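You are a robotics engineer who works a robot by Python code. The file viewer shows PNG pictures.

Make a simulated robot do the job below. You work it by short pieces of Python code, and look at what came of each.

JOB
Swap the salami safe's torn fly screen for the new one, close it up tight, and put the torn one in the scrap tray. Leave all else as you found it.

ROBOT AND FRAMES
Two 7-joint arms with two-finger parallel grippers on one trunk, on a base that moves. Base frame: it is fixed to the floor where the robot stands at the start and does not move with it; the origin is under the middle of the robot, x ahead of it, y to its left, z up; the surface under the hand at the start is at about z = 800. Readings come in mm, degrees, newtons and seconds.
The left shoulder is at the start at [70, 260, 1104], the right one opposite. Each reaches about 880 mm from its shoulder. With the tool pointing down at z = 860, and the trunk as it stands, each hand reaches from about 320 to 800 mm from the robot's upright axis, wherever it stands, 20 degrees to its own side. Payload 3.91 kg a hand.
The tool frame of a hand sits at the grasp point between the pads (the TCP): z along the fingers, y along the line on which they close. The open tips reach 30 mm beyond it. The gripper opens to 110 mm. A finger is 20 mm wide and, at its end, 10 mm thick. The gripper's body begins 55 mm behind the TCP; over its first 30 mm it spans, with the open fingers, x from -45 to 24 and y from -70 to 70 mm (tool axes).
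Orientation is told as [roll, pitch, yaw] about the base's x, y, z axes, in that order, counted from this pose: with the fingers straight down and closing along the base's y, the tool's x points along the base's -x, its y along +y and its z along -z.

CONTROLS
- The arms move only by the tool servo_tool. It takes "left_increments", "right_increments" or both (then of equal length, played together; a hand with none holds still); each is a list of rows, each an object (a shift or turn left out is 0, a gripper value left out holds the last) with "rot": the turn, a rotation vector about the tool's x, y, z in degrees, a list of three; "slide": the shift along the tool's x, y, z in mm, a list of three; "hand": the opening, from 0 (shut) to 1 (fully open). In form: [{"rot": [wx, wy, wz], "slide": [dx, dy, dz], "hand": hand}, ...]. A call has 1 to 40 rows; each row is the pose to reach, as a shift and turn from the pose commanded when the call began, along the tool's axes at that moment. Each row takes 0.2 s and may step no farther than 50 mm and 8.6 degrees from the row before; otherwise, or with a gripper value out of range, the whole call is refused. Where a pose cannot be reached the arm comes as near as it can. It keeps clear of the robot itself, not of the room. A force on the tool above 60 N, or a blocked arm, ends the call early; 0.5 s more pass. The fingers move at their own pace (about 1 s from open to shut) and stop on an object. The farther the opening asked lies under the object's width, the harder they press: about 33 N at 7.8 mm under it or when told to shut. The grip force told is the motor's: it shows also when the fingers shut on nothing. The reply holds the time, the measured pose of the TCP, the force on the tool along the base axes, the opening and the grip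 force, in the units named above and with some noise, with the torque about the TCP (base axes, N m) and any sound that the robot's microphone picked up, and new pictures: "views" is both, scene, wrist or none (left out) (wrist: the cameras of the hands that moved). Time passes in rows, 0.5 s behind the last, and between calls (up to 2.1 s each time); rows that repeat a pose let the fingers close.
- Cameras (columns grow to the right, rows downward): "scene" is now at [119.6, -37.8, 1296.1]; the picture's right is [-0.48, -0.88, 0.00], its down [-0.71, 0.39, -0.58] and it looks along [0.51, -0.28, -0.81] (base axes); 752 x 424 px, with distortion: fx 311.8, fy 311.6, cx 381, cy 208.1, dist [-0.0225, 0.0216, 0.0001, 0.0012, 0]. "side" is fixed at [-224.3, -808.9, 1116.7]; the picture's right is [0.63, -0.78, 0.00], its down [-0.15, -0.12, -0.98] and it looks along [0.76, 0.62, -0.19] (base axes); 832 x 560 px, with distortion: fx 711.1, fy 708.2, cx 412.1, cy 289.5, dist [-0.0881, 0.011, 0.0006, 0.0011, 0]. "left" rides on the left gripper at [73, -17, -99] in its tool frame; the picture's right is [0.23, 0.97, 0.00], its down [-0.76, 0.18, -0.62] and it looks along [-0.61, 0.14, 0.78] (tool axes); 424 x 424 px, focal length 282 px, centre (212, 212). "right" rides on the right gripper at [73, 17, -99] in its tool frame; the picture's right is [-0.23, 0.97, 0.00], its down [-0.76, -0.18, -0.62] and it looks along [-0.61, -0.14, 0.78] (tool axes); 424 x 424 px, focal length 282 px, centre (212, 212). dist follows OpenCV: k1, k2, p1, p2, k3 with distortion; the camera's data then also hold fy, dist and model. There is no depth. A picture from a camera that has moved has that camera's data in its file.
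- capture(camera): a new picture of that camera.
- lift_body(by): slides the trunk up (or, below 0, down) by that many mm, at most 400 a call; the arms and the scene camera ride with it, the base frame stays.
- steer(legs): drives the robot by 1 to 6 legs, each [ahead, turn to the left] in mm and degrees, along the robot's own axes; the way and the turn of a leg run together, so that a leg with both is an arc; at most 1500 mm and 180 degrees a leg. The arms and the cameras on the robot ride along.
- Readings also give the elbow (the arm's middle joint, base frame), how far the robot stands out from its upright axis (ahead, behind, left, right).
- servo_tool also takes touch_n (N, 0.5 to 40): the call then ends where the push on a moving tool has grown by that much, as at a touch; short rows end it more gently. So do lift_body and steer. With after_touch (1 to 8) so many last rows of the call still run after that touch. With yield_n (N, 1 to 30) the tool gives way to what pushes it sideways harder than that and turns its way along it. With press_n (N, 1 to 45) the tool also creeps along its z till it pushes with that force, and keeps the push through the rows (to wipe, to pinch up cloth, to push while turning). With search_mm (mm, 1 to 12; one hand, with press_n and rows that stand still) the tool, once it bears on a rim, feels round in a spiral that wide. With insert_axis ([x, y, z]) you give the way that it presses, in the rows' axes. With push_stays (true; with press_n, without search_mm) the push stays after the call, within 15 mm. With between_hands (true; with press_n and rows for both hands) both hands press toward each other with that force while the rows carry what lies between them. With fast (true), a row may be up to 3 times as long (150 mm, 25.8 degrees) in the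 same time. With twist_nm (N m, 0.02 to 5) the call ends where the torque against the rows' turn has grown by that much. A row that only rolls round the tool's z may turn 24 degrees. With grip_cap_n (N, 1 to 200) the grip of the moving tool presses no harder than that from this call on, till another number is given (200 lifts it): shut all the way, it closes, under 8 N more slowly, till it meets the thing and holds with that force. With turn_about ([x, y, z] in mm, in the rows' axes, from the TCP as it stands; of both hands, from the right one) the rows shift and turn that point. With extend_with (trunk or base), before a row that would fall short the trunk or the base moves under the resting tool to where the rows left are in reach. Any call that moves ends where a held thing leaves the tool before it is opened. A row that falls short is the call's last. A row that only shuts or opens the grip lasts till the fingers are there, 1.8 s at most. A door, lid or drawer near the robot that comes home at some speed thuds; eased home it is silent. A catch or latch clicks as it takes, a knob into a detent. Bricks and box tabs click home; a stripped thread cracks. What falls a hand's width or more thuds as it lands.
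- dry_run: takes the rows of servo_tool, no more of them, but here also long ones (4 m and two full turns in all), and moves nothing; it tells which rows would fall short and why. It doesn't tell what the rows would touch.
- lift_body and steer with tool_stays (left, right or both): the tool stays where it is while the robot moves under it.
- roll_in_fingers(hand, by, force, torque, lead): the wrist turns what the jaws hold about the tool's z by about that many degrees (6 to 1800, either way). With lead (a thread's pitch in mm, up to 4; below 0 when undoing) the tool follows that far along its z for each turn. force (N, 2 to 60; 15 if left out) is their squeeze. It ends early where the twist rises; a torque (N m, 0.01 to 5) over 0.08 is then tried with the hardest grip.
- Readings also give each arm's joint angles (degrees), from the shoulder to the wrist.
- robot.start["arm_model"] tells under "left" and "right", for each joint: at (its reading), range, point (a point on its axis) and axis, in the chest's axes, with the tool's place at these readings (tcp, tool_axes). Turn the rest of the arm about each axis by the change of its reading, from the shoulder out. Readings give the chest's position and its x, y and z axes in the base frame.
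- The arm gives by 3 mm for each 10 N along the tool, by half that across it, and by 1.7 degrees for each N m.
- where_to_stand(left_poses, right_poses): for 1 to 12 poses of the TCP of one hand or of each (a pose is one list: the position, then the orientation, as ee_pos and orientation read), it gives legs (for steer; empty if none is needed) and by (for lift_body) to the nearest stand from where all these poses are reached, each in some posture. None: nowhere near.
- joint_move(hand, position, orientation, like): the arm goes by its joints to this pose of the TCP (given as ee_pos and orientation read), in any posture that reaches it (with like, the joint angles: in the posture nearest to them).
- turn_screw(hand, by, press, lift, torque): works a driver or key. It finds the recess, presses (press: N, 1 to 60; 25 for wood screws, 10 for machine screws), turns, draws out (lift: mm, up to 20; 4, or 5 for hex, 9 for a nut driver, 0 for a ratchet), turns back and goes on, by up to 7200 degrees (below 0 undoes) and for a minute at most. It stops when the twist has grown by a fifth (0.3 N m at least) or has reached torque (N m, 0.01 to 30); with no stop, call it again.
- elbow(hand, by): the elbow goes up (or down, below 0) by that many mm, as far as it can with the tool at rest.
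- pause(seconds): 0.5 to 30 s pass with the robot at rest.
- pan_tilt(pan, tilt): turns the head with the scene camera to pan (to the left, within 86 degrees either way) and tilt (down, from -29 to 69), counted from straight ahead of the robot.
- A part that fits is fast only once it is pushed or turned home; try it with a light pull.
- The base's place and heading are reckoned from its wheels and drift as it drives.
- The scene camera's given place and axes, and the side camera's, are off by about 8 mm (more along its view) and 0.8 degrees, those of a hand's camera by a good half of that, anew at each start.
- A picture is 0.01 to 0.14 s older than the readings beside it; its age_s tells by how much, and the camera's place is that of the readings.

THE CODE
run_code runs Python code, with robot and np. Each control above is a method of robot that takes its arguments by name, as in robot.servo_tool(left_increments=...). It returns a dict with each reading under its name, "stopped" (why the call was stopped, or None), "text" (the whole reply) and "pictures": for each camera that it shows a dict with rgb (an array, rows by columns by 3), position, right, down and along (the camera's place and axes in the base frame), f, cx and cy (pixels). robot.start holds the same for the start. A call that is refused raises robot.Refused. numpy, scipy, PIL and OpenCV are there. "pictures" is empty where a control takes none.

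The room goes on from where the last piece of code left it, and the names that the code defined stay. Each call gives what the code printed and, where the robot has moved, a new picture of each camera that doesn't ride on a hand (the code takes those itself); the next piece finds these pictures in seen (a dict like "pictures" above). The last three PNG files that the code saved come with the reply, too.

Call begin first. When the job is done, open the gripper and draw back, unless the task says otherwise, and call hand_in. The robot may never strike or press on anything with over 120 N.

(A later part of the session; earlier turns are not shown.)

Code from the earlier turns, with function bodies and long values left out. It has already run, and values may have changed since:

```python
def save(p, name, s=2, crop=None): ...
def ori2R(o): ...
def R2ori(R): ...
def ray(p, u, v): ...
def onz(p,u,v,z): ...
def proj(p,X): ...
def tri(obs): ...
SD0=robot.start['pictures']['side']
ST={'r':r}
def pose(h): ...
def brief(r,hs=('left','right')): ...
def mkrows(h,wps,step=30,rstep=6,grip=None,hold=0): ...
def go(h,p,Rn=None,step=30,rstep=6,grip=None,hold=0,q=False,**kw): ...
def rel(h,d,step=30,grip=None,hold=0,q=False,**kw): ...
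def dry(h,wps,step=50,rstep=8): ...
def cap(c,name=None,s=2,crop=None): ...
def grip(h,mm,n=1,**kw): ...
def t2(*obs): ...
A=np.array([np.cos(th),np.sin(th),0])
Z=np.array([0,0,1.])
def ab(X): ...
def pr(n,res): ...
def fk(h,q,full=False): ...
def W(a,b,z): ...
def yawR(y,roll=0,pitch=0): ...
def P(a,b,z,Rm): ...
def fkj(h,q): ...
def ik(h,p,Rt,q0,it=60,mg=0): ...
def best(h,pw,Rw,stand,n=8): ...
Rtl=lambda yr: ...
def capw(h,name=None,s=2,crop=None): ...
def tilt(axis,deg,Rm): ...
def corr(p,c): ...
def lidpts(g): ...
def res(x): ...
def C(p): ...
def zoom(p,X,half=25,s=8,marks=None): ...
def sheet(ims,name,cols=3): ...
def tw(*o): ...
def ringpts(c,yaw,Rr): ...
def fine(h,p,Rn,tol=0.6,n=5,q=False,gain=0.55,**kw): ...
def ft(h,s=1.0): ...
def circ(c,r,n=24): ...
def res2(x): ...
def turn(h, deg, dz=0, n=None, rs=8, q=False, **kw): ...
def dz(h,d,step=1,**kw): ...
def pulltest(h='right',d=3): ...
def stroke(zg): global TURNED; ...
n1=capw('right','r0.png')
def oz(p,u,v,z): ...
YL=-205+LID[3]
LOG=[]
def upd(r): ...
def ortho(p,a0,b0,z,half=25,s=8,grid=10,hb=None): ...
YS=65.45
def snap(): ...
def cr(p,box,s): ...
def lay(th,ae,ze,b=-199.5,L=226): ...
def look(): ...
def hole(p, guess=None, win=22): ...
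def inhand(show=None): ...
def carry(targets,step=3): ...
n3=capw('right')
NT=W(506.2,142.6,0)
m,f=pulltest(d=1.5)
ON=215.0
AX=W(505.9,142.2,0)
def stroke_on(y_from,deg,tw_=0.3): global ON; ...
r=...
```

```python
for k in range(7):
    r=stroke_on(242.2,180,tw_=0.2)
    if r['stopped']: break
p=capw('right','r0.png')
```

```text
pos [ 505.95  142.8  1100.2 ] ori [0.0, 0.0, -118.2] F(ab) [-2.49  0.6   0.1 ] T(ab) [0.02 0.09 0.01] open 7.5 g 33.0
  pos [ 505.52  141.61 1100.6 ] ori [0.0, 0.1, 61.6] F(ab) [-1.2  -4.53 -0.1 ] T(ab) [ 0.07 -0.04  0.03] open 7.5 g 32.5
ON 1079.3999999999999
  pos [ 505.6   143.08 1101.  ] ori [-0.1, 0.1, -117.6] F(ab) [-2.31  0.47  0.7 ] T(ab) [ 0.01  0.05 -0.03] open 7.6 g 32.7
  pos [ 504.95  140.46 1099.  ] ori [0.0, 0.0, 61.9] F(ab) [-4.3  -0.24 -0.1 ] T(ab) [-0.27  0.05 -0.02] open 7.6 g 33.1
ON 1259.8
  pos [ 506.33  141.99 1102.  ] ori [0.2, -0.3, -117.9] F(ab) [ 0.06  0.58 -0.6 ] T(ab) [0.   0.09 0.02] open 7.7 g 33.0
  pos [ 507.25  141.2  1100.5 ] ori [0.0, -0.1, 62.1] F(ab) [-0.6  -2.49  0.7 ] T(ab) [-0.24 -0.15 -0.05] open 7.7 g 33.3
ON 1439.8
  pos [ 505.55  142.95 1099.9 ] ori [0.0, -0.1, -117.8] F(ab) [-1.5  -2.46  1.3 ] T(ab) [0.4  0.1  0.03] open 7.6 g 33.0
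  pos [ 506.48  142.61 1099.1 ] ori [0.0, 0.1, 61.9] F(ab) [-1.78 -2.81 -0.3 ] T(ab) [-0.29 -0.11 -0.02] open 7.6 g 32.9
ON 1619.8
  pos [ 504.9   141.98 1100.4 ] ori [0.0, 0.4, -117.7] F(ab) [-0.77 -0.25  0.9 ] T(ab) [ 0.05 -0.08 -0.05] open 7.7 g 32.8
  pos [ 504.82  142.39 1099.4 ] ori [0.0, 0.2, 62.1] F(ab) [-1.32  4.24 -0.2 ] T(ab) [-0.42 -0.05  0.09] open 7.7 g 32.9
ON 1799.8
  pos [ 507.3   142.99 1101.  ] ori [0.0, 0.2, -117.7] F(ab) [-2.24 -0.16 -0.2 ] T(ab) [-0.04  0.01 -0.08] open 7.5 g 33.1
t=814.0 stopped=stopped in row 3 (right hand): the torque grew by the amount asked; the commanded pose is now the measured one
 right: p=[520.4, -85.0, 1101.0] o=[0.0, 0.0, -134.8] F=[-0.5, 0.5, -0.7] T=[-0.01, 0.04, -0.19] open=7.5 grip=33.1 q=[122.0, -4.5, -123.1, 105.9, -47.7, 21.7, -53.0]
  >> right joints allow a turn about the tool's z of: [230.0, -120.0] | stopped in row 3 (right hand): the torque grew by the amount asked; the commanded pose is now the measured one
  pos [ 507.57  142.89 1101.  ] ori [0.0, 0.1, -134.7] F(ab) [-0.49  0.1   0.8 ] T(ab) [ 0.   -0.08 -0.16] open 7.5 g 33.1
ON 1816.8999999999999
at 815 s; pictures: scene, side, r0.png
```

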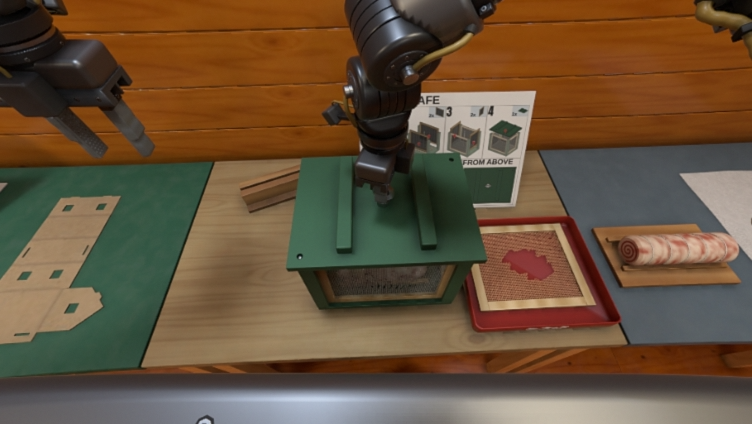

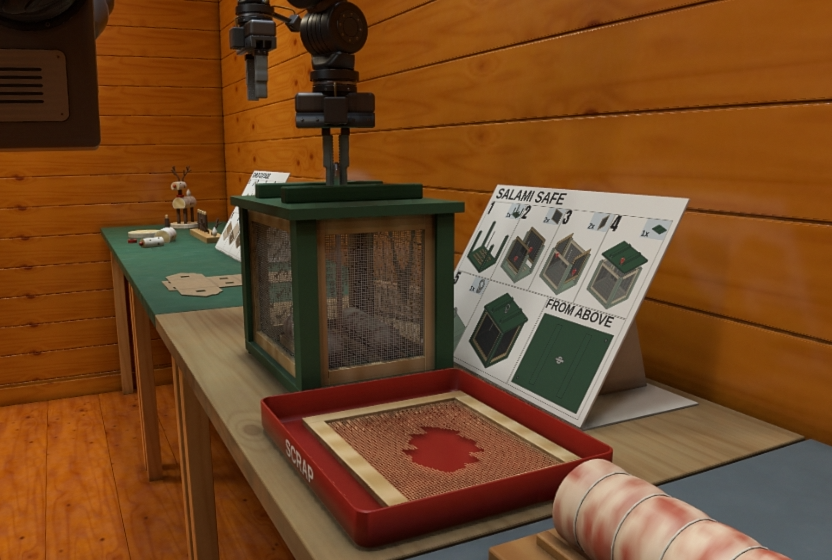

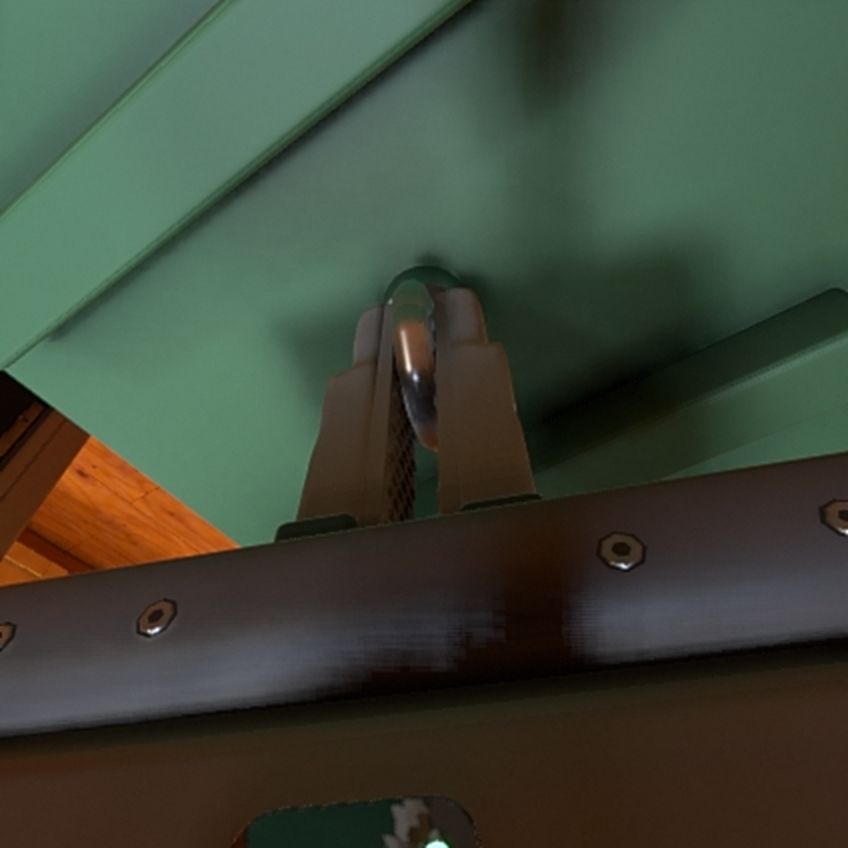

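```python
def more(deg,tw_=0.3,rs=4):
    global ON
    ya=R2ori(pose('right')[1])[2]
    r=turn('right',-deg,dz=-deg/360*1.1,rs=rs,twist_nm=tw_,q=True)
    yb=R2ori(pose('right')[1])[2]; ON+=(ya-yb+180)%360-180
    F,T=ft('right',0.7); print('ON',round(ON,1)); return r,T[2]
for k in range(5):
    r,t=more(33)
    if r['stopped'] or t>0.2: break
p=capw('right','r0.png')
```

```text
t=816.8 stopped=stopped in row 5 (right hand): the torque grew by the amount asked; the commanded pose is now the measured one
 right: p=[520.6, -85.2, 1100.9] o=[-0.1, 0.1, -149.0] F=[1.1, 2.2, 0.1] T=[0.0, 0.0, -0.18] open=7.5 grip=32.8 q=[120.7, -3.7, -121.2, 105.7, -50.3, 21.2, -39.7]
  >> right joints allow a turn about the tool's z of: [220.0, -140.0] | stopped in row 5 (right hand): the torque grew by the amount asked; the commanded pose is now the measured one
  pos [ 507.83  142.8  1100.9 ] ori [0.0, 0.0, -148.8] F(ab) [ 0.42  2.4  -0.7 ] T(ab) [-0.01  0.03 -0.14] open 7.5 g 33.0
ON 1831.2
at 818 s; pictures: scene, side, r0.png
```

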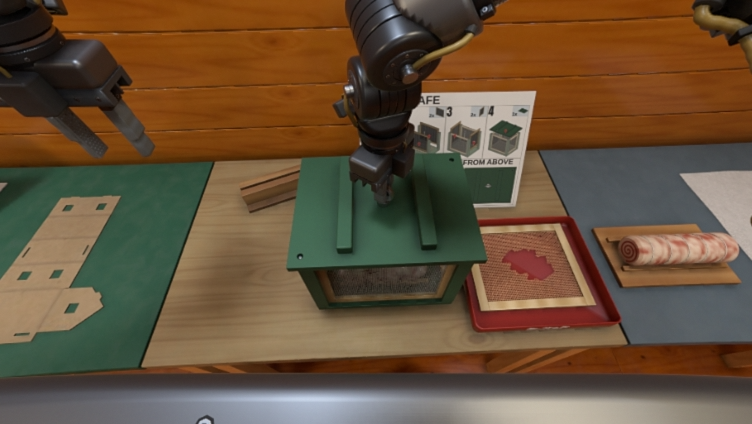

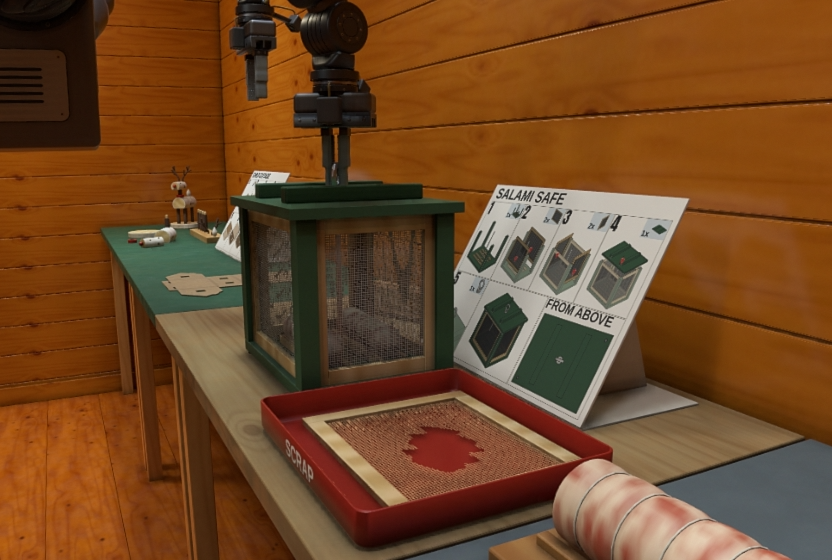

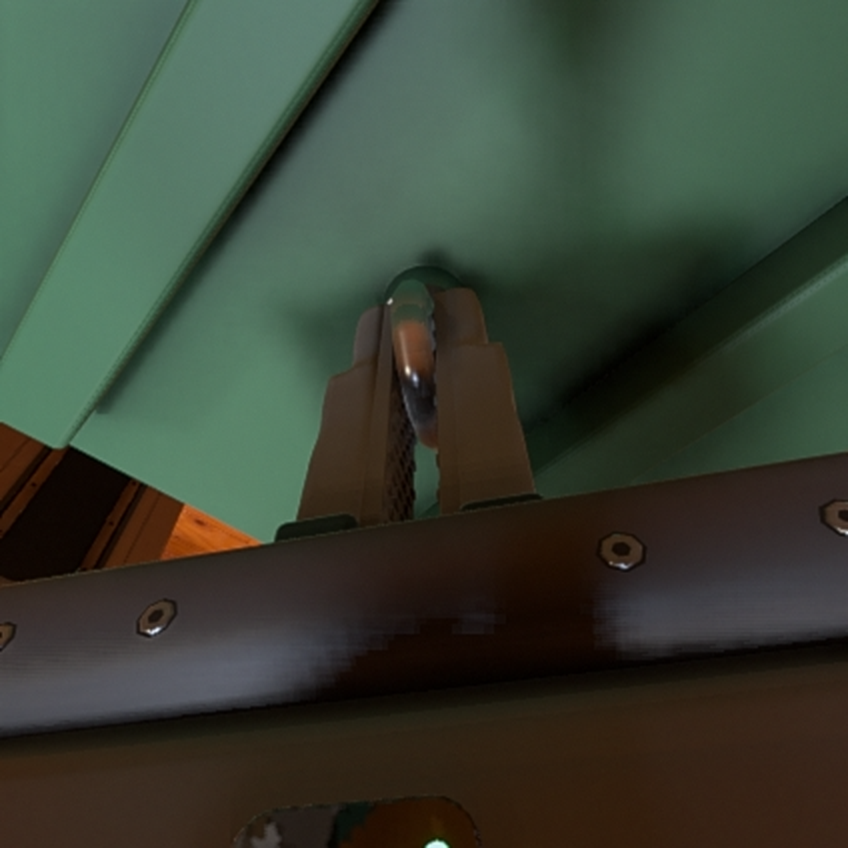

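```python
for k in range(12):
    r,t=more(6,tw_=0.7,rs=2)
    if r['stopped'] or t>0.38: break
p=capw('right','r0.png')
```

```text
pos [ 507.87  142.71 1100.9 ] ori [0.0, 0.0, -154.1] F(ab) [0.91 2.08 0.5 ] T(ab) [ 0.04 -0.05  0.28] open 7.5 g 33.3
ON 1836.2
  pos [ 507.73  143.96 1100.  ] ori [0.0, 0.0, -160.5] F(ab) [ 2.55 -0.02  0.9 ] T(ab) [-0.03 -0.07  0.28] open 7.5 g 33.1
ON 1842.3
  pos [ 507.86  143.92 1100.  ] ori [-0.1, 0.0, -166.1] F(ab) [ 2.65 -1.19 -0.3 ] T(ab) [-0.03 -0.08  0.38] open 7.5 g 32.9
ON 1847.4
  pos [ 507.9   143.82 1100.  ] ori [0.0, -0.1, -172.3] F(ab) [ 2.45 -0.51  0.4 ] T(ab) [0.01 0.09 0.31] open 7.5 g 32.8
ON 1853.4
  pos [ 507.95  143.73 1100.  ] ori [0.0, 0.0, -178.1] F(ab) [ 2.3  -1.14  0.2 ] T(ab) [-0.02  0.02  0.35] open 7.5 g 33.2
ON 1858.9
  pos [ 507.99  143.64 1100.  ] ori [-0.1, 0.0, 175.9] F(ab) [ 2.62 -0.88  1.1 ] T(ab) [ 0.01 -0.05  0.34] open 7.4 g 33.4
ON 1864.5
  pos [ 508.03  143.55 1100.  ] ori [0.0, 0.0, 170.0] F(ab) [ 2.33 -1.67  1.6 ] T(ab) [ 0.06 -0.14  0.35] open 7.4 g 33.2
ON 1869.8
  pos [ 506.83  142.11 1100.6 ] ori [0.0, -0.1, 164.0] F(ab) [ 1.64 -0.67  0.9 ] T(ab) [-0.03 -0.06  0.41] open 7.4 g 33.2
ON 1875.4
at 830 s; pictures: scene, side, r0.png
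```

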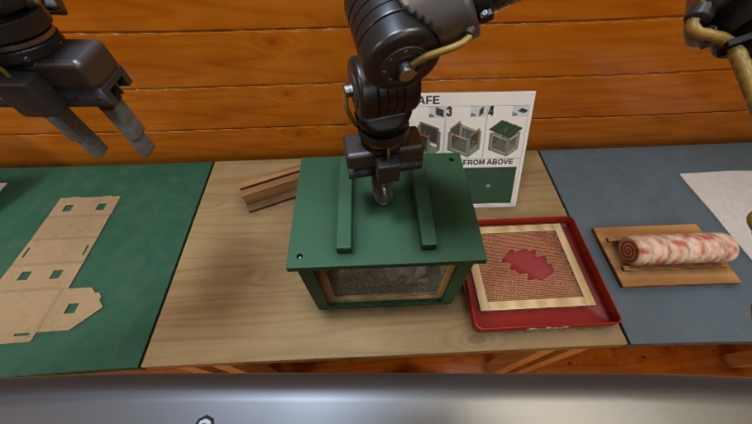

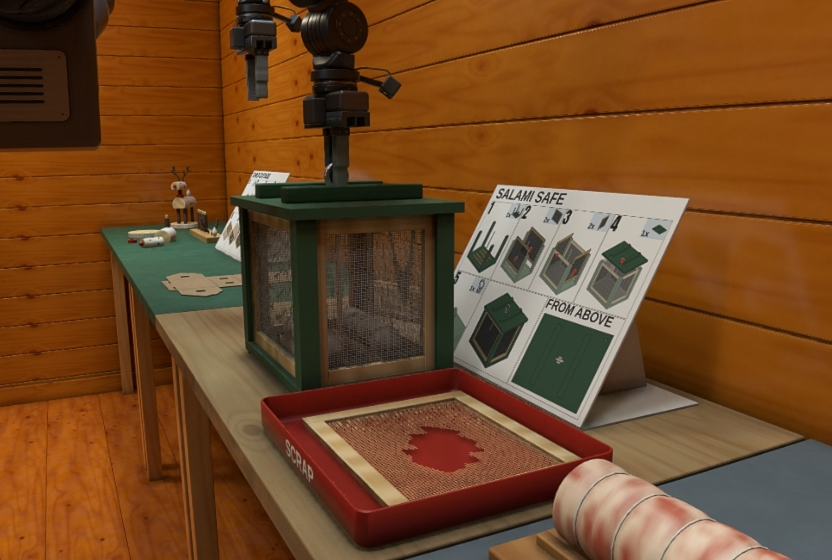

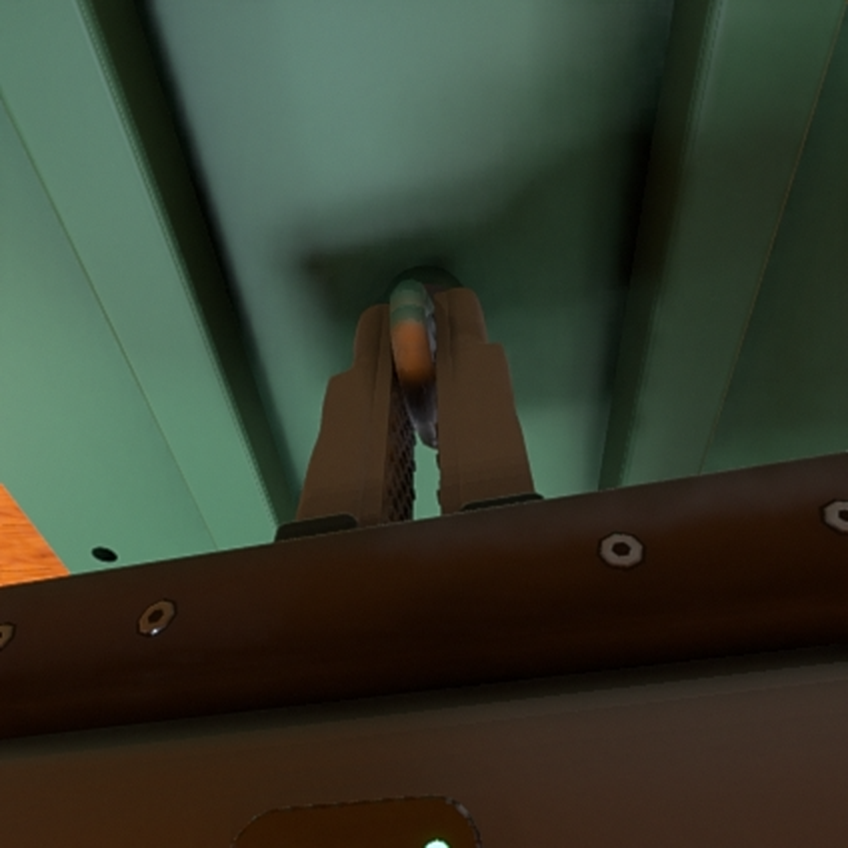

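```python
for k in range(6):
    r,t=more(5,tw_=0.35,rs=1.7)
    if r['stopped'] or t>0.52 or ST['r']['right_opening']>8.2: break
p=capw('right','r0.png')
```

```text
pos [ 506.83  142.11 1100.6 ] ori [0.0, 0.1, 159.3] F(ab) [ 2.43 -0.96 -0.4 ] T(ab) [-0.02 -0.09  0.34] open 7.4 g 32.7
ON 1879.8
  pos [ 506.78  141.98 1100.6 ] ori [0.1, 0.0, 154.1] F(ab) [ 3.01 -1.25  1.6 ] T(ab) [-0.02 -0.08  0.42] open 7.5 g 32.8
ON 1884.5
  pos [ 506.78  141.98 1100.6 ] ori [0.0, 0.1, 149.3] F(ab) [ 2.95  0.05 -1.3 ] T(ab) [0.01 0.06 0.47] open 8.1 g 33.4
ON 1888.7
  pos [ 506.64  141.8  1100.6 ] ori [-0.1, -0.1, 144.2] F(ab) [-0.07 -0.8   0.5 ] T(ab) [ 0.03 -0.07  0.51] open 8.5 g 32.9
ON 1893.2
at 838 s; pictures: scene, side, r0.png
```

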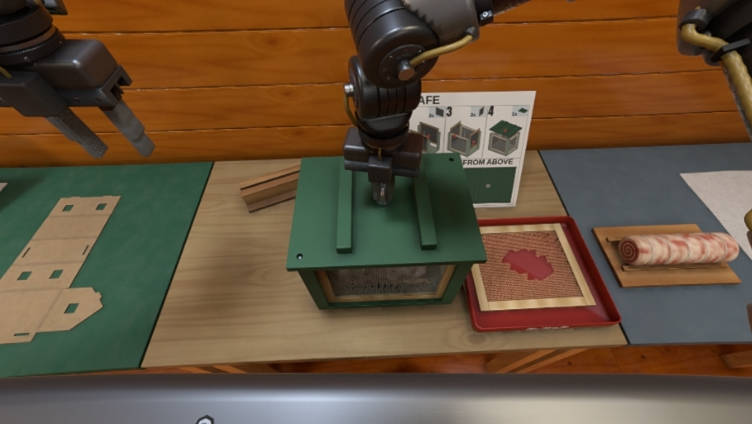

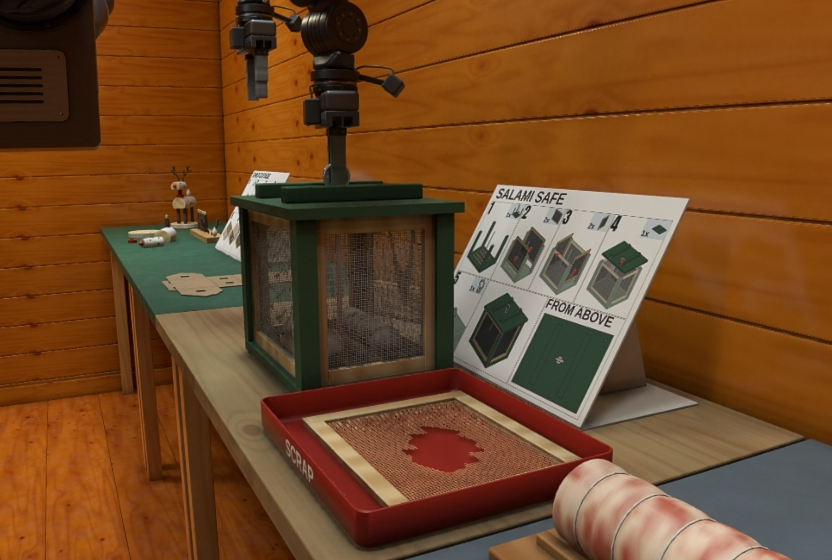

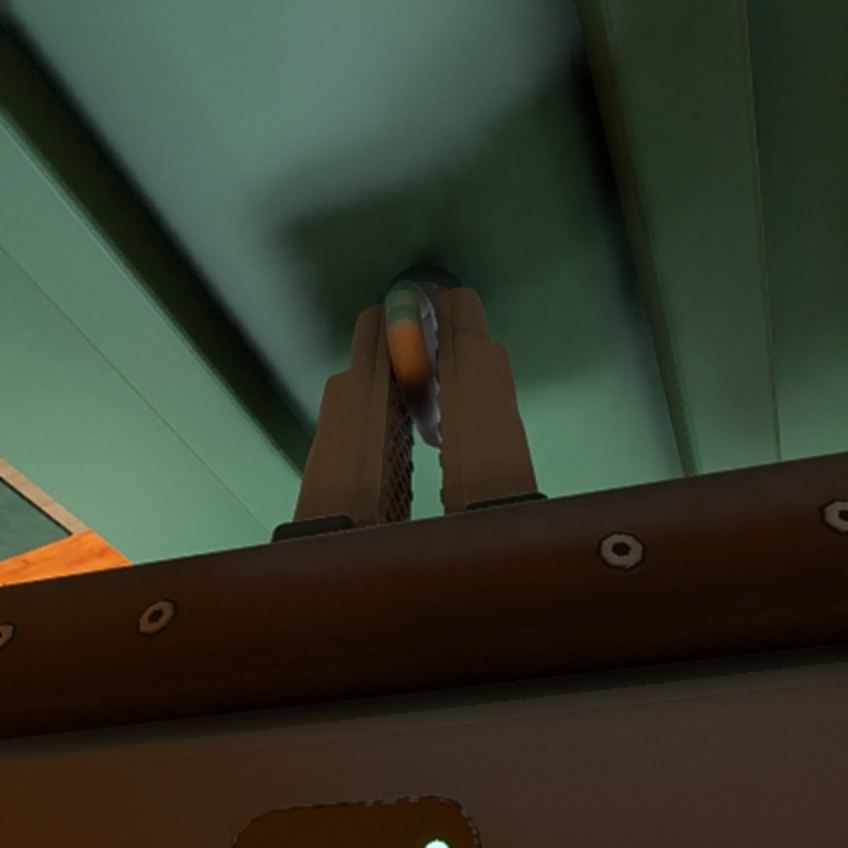

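```python
upd(robot.servo_tool(right_increments=[{'hand':54/110}])); ft('right',0.5)
dz('right',70,step=8)
go('right',W(480,60,1200),yawR(100),q=True,grip=1.0)
Rv=tilt(A,28,yawR(YS))
go('right',W(505,10,1160),Rv,step=15,rstep=4); ft('right',0.5)
e1=capw('right','r0.png')
c=W(505.6,142,0)
sheet([zoom(e1,c+Z*1075,half=40,s=8,marks=np.vstack([circ(c+Z*1054,11.6),circ(c+Z*1066,11.6)])),zoom(e1,c+Z*1075,half=40,s=8)],'z.png',2)
go('right',W(450,-200,1250),yawR(YS),step=20,rstep=4,q=True)
d=cap('side'); sheet([cr(SD0,(220,140,480,400),3),cr(d,(220,140,480,400),3)],'s.png',2)
```

```text
pos [ 506.96  142.06 1100.4 ] ori [-0.1, 0.0, 143.5] F(ab) [-0.76 -0.02  0.1 ] T(ab) [-0.01  0.   -0.01] open 53.9 g 0.1
t=846.4 stopped=None
 right: p=[462.0, -205.0, 1159.7] o=[0.0, -28.1, 65.4] F=[-0.5, -0.3, 0.6] T=[0.0, 0.03, 0.0] open=109.4 grip=0.0 q=[110.8, 40.4, -102.6, 121.8, -53.7, 17.7, 86.3]
  >> right joints allow a turn about the tool's z of: [80.0, -260.0]
  pos [ 504.85    9.11 1158.7 ] ori [-0.1, -27.9, 65.5] F(ab) [-1.02  0.3  -0.3 ] T(ab) [ 0.   -0.01 -0.02] open 109.4 g 0.0
at 850 s; pictures: scene, side, r0.png, z.png, s.png
```

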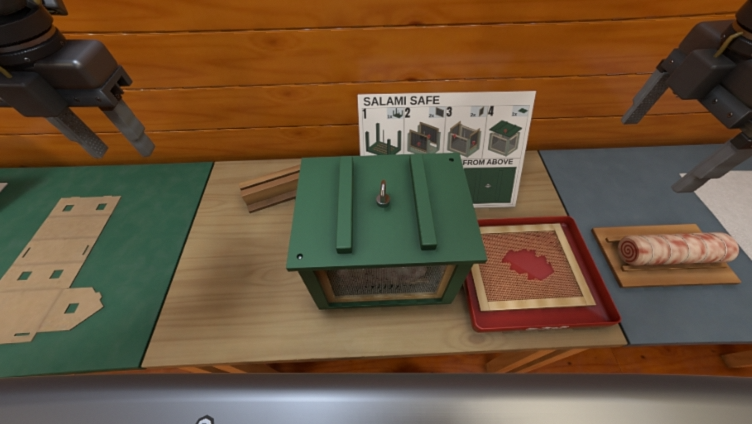

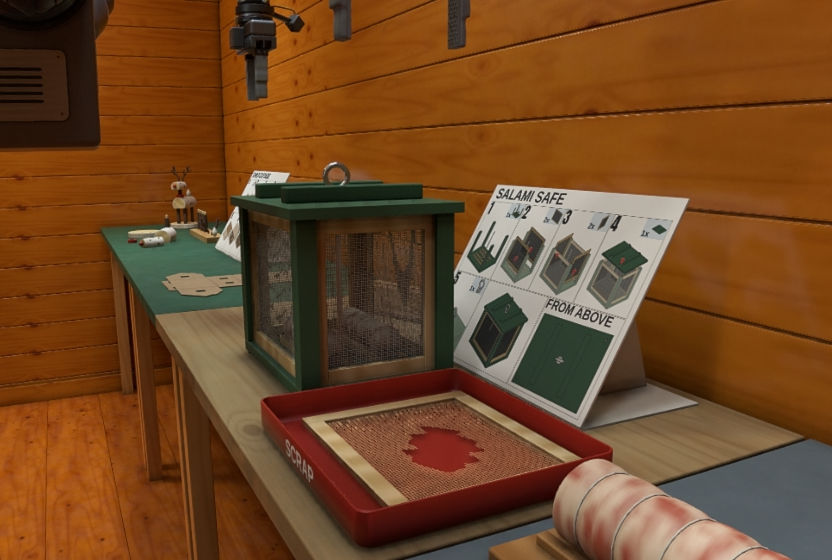

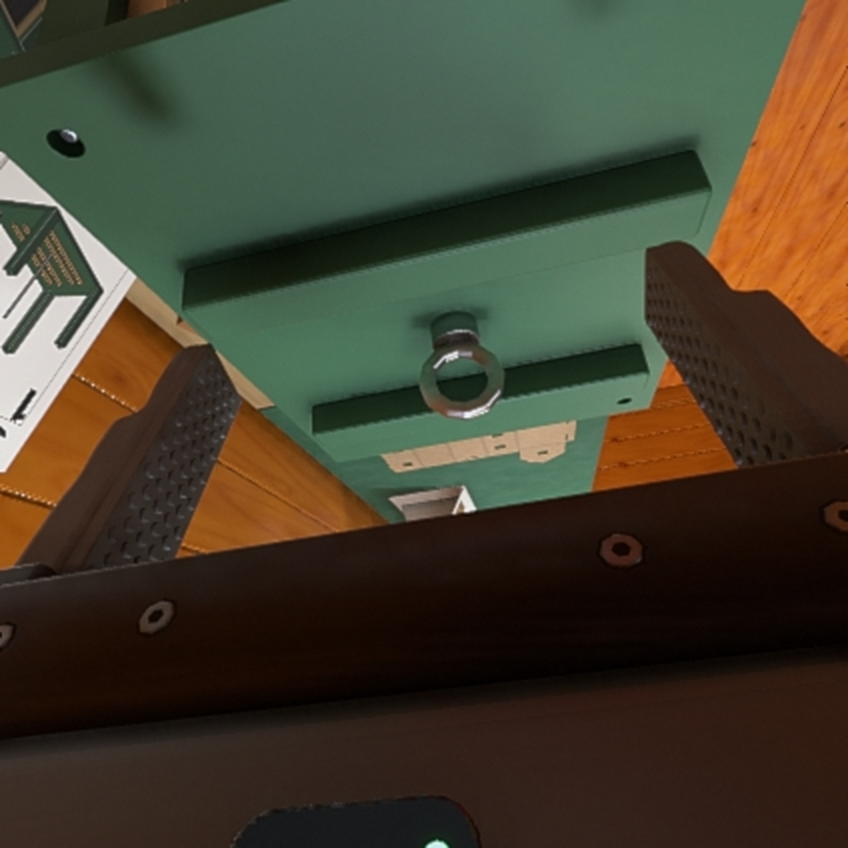

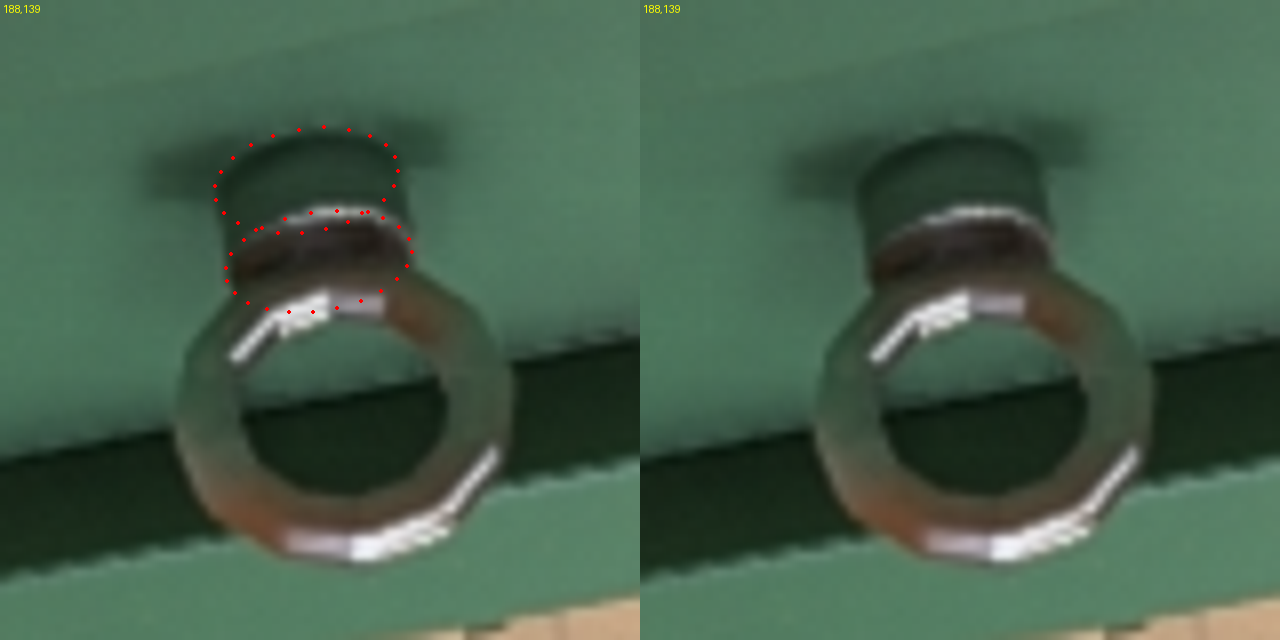

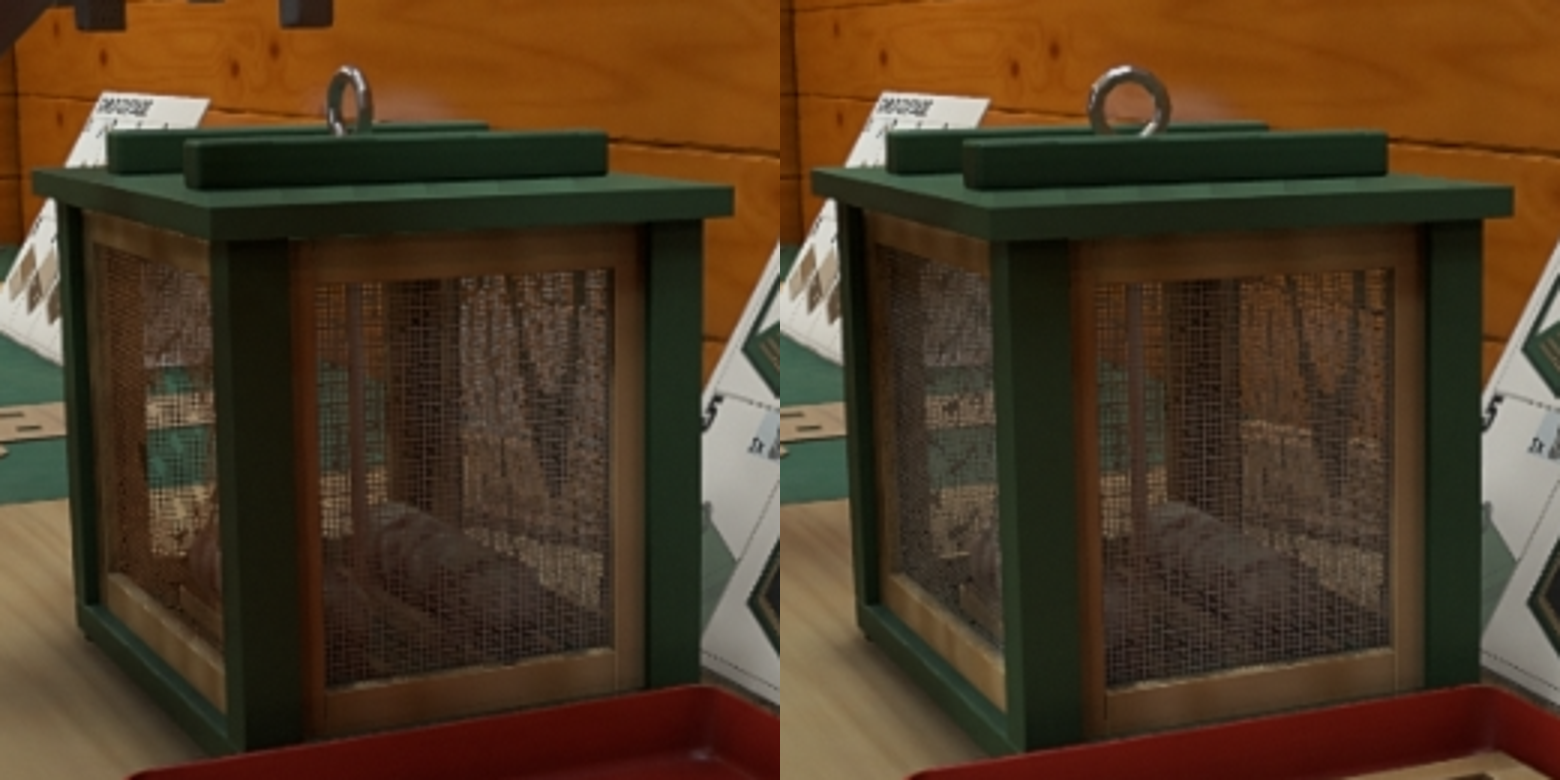

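```python
go('left',W(460,480,1290),yawR(YL),q=True,grip=1.0)
r=upd(robot.pause(seconds=2)); brief(r)
print([l for t in LOG for l in t.split('\n') if 'sound' in l.lower() or 'thud' in l.lower() or 'crack' in l.lower()])
sc=cap('scene','a.png',3,(220,80,650,350))
```

```text
t=853.5 stopped=None
 left: p=[617.9, 239.2, 1290.8] o=[-0.1, 0.1, 155.4] F=[0.3, -0.5, 0.6] T=[0.01, 0.02, 0.0] open=109.6 grip=0.1 q=[153.3, 44.7, -126.1, 125.3, -77.1, 41.1, -16.4]
 right: p=[321.9, -370.0, 1251.6] o=[0.1, -0.1, 65.3] F=[-0.2, 0.0, -0.3] T=[-0.02, -0.03, 0.01] open=109.4 grip=0.1 q=[147.6, 47.9, -127.2, 125.4, -77.0, 34.4, 66.8]
[]
at 854 s; pictures: scene, side, a.png
```

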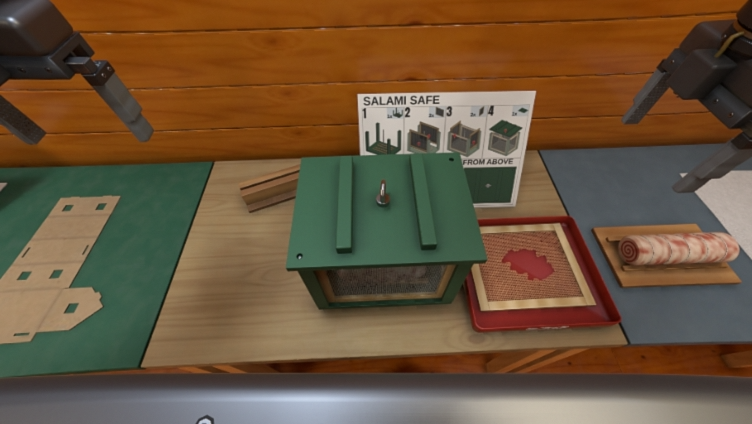

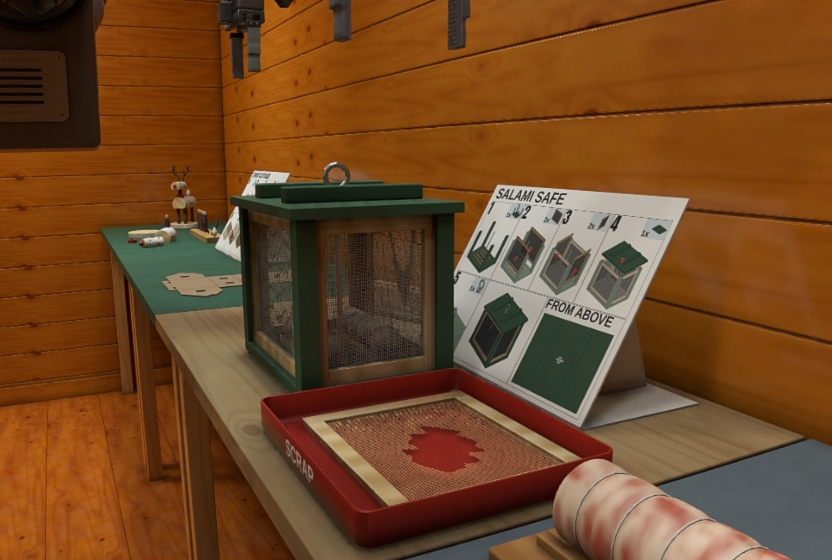

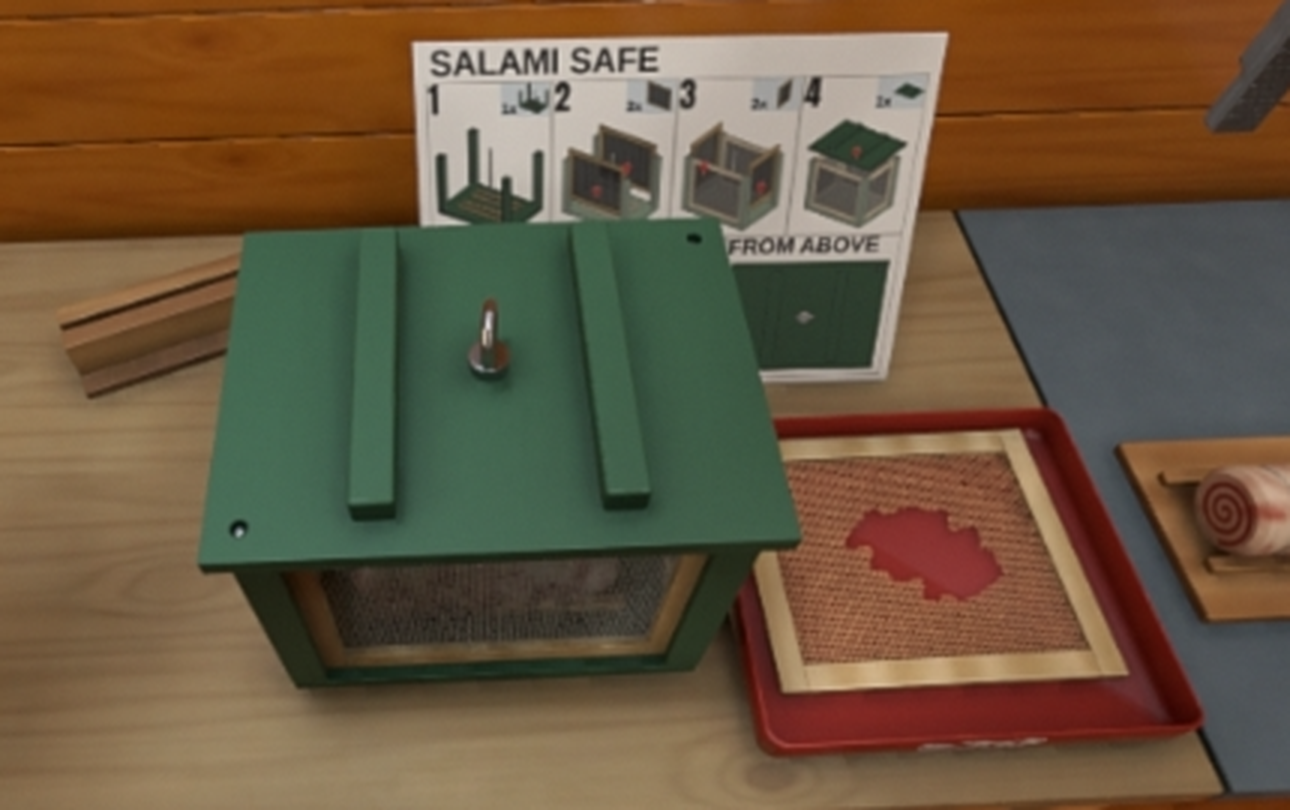

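Request:
hand_in()

```text
Handed in.
```

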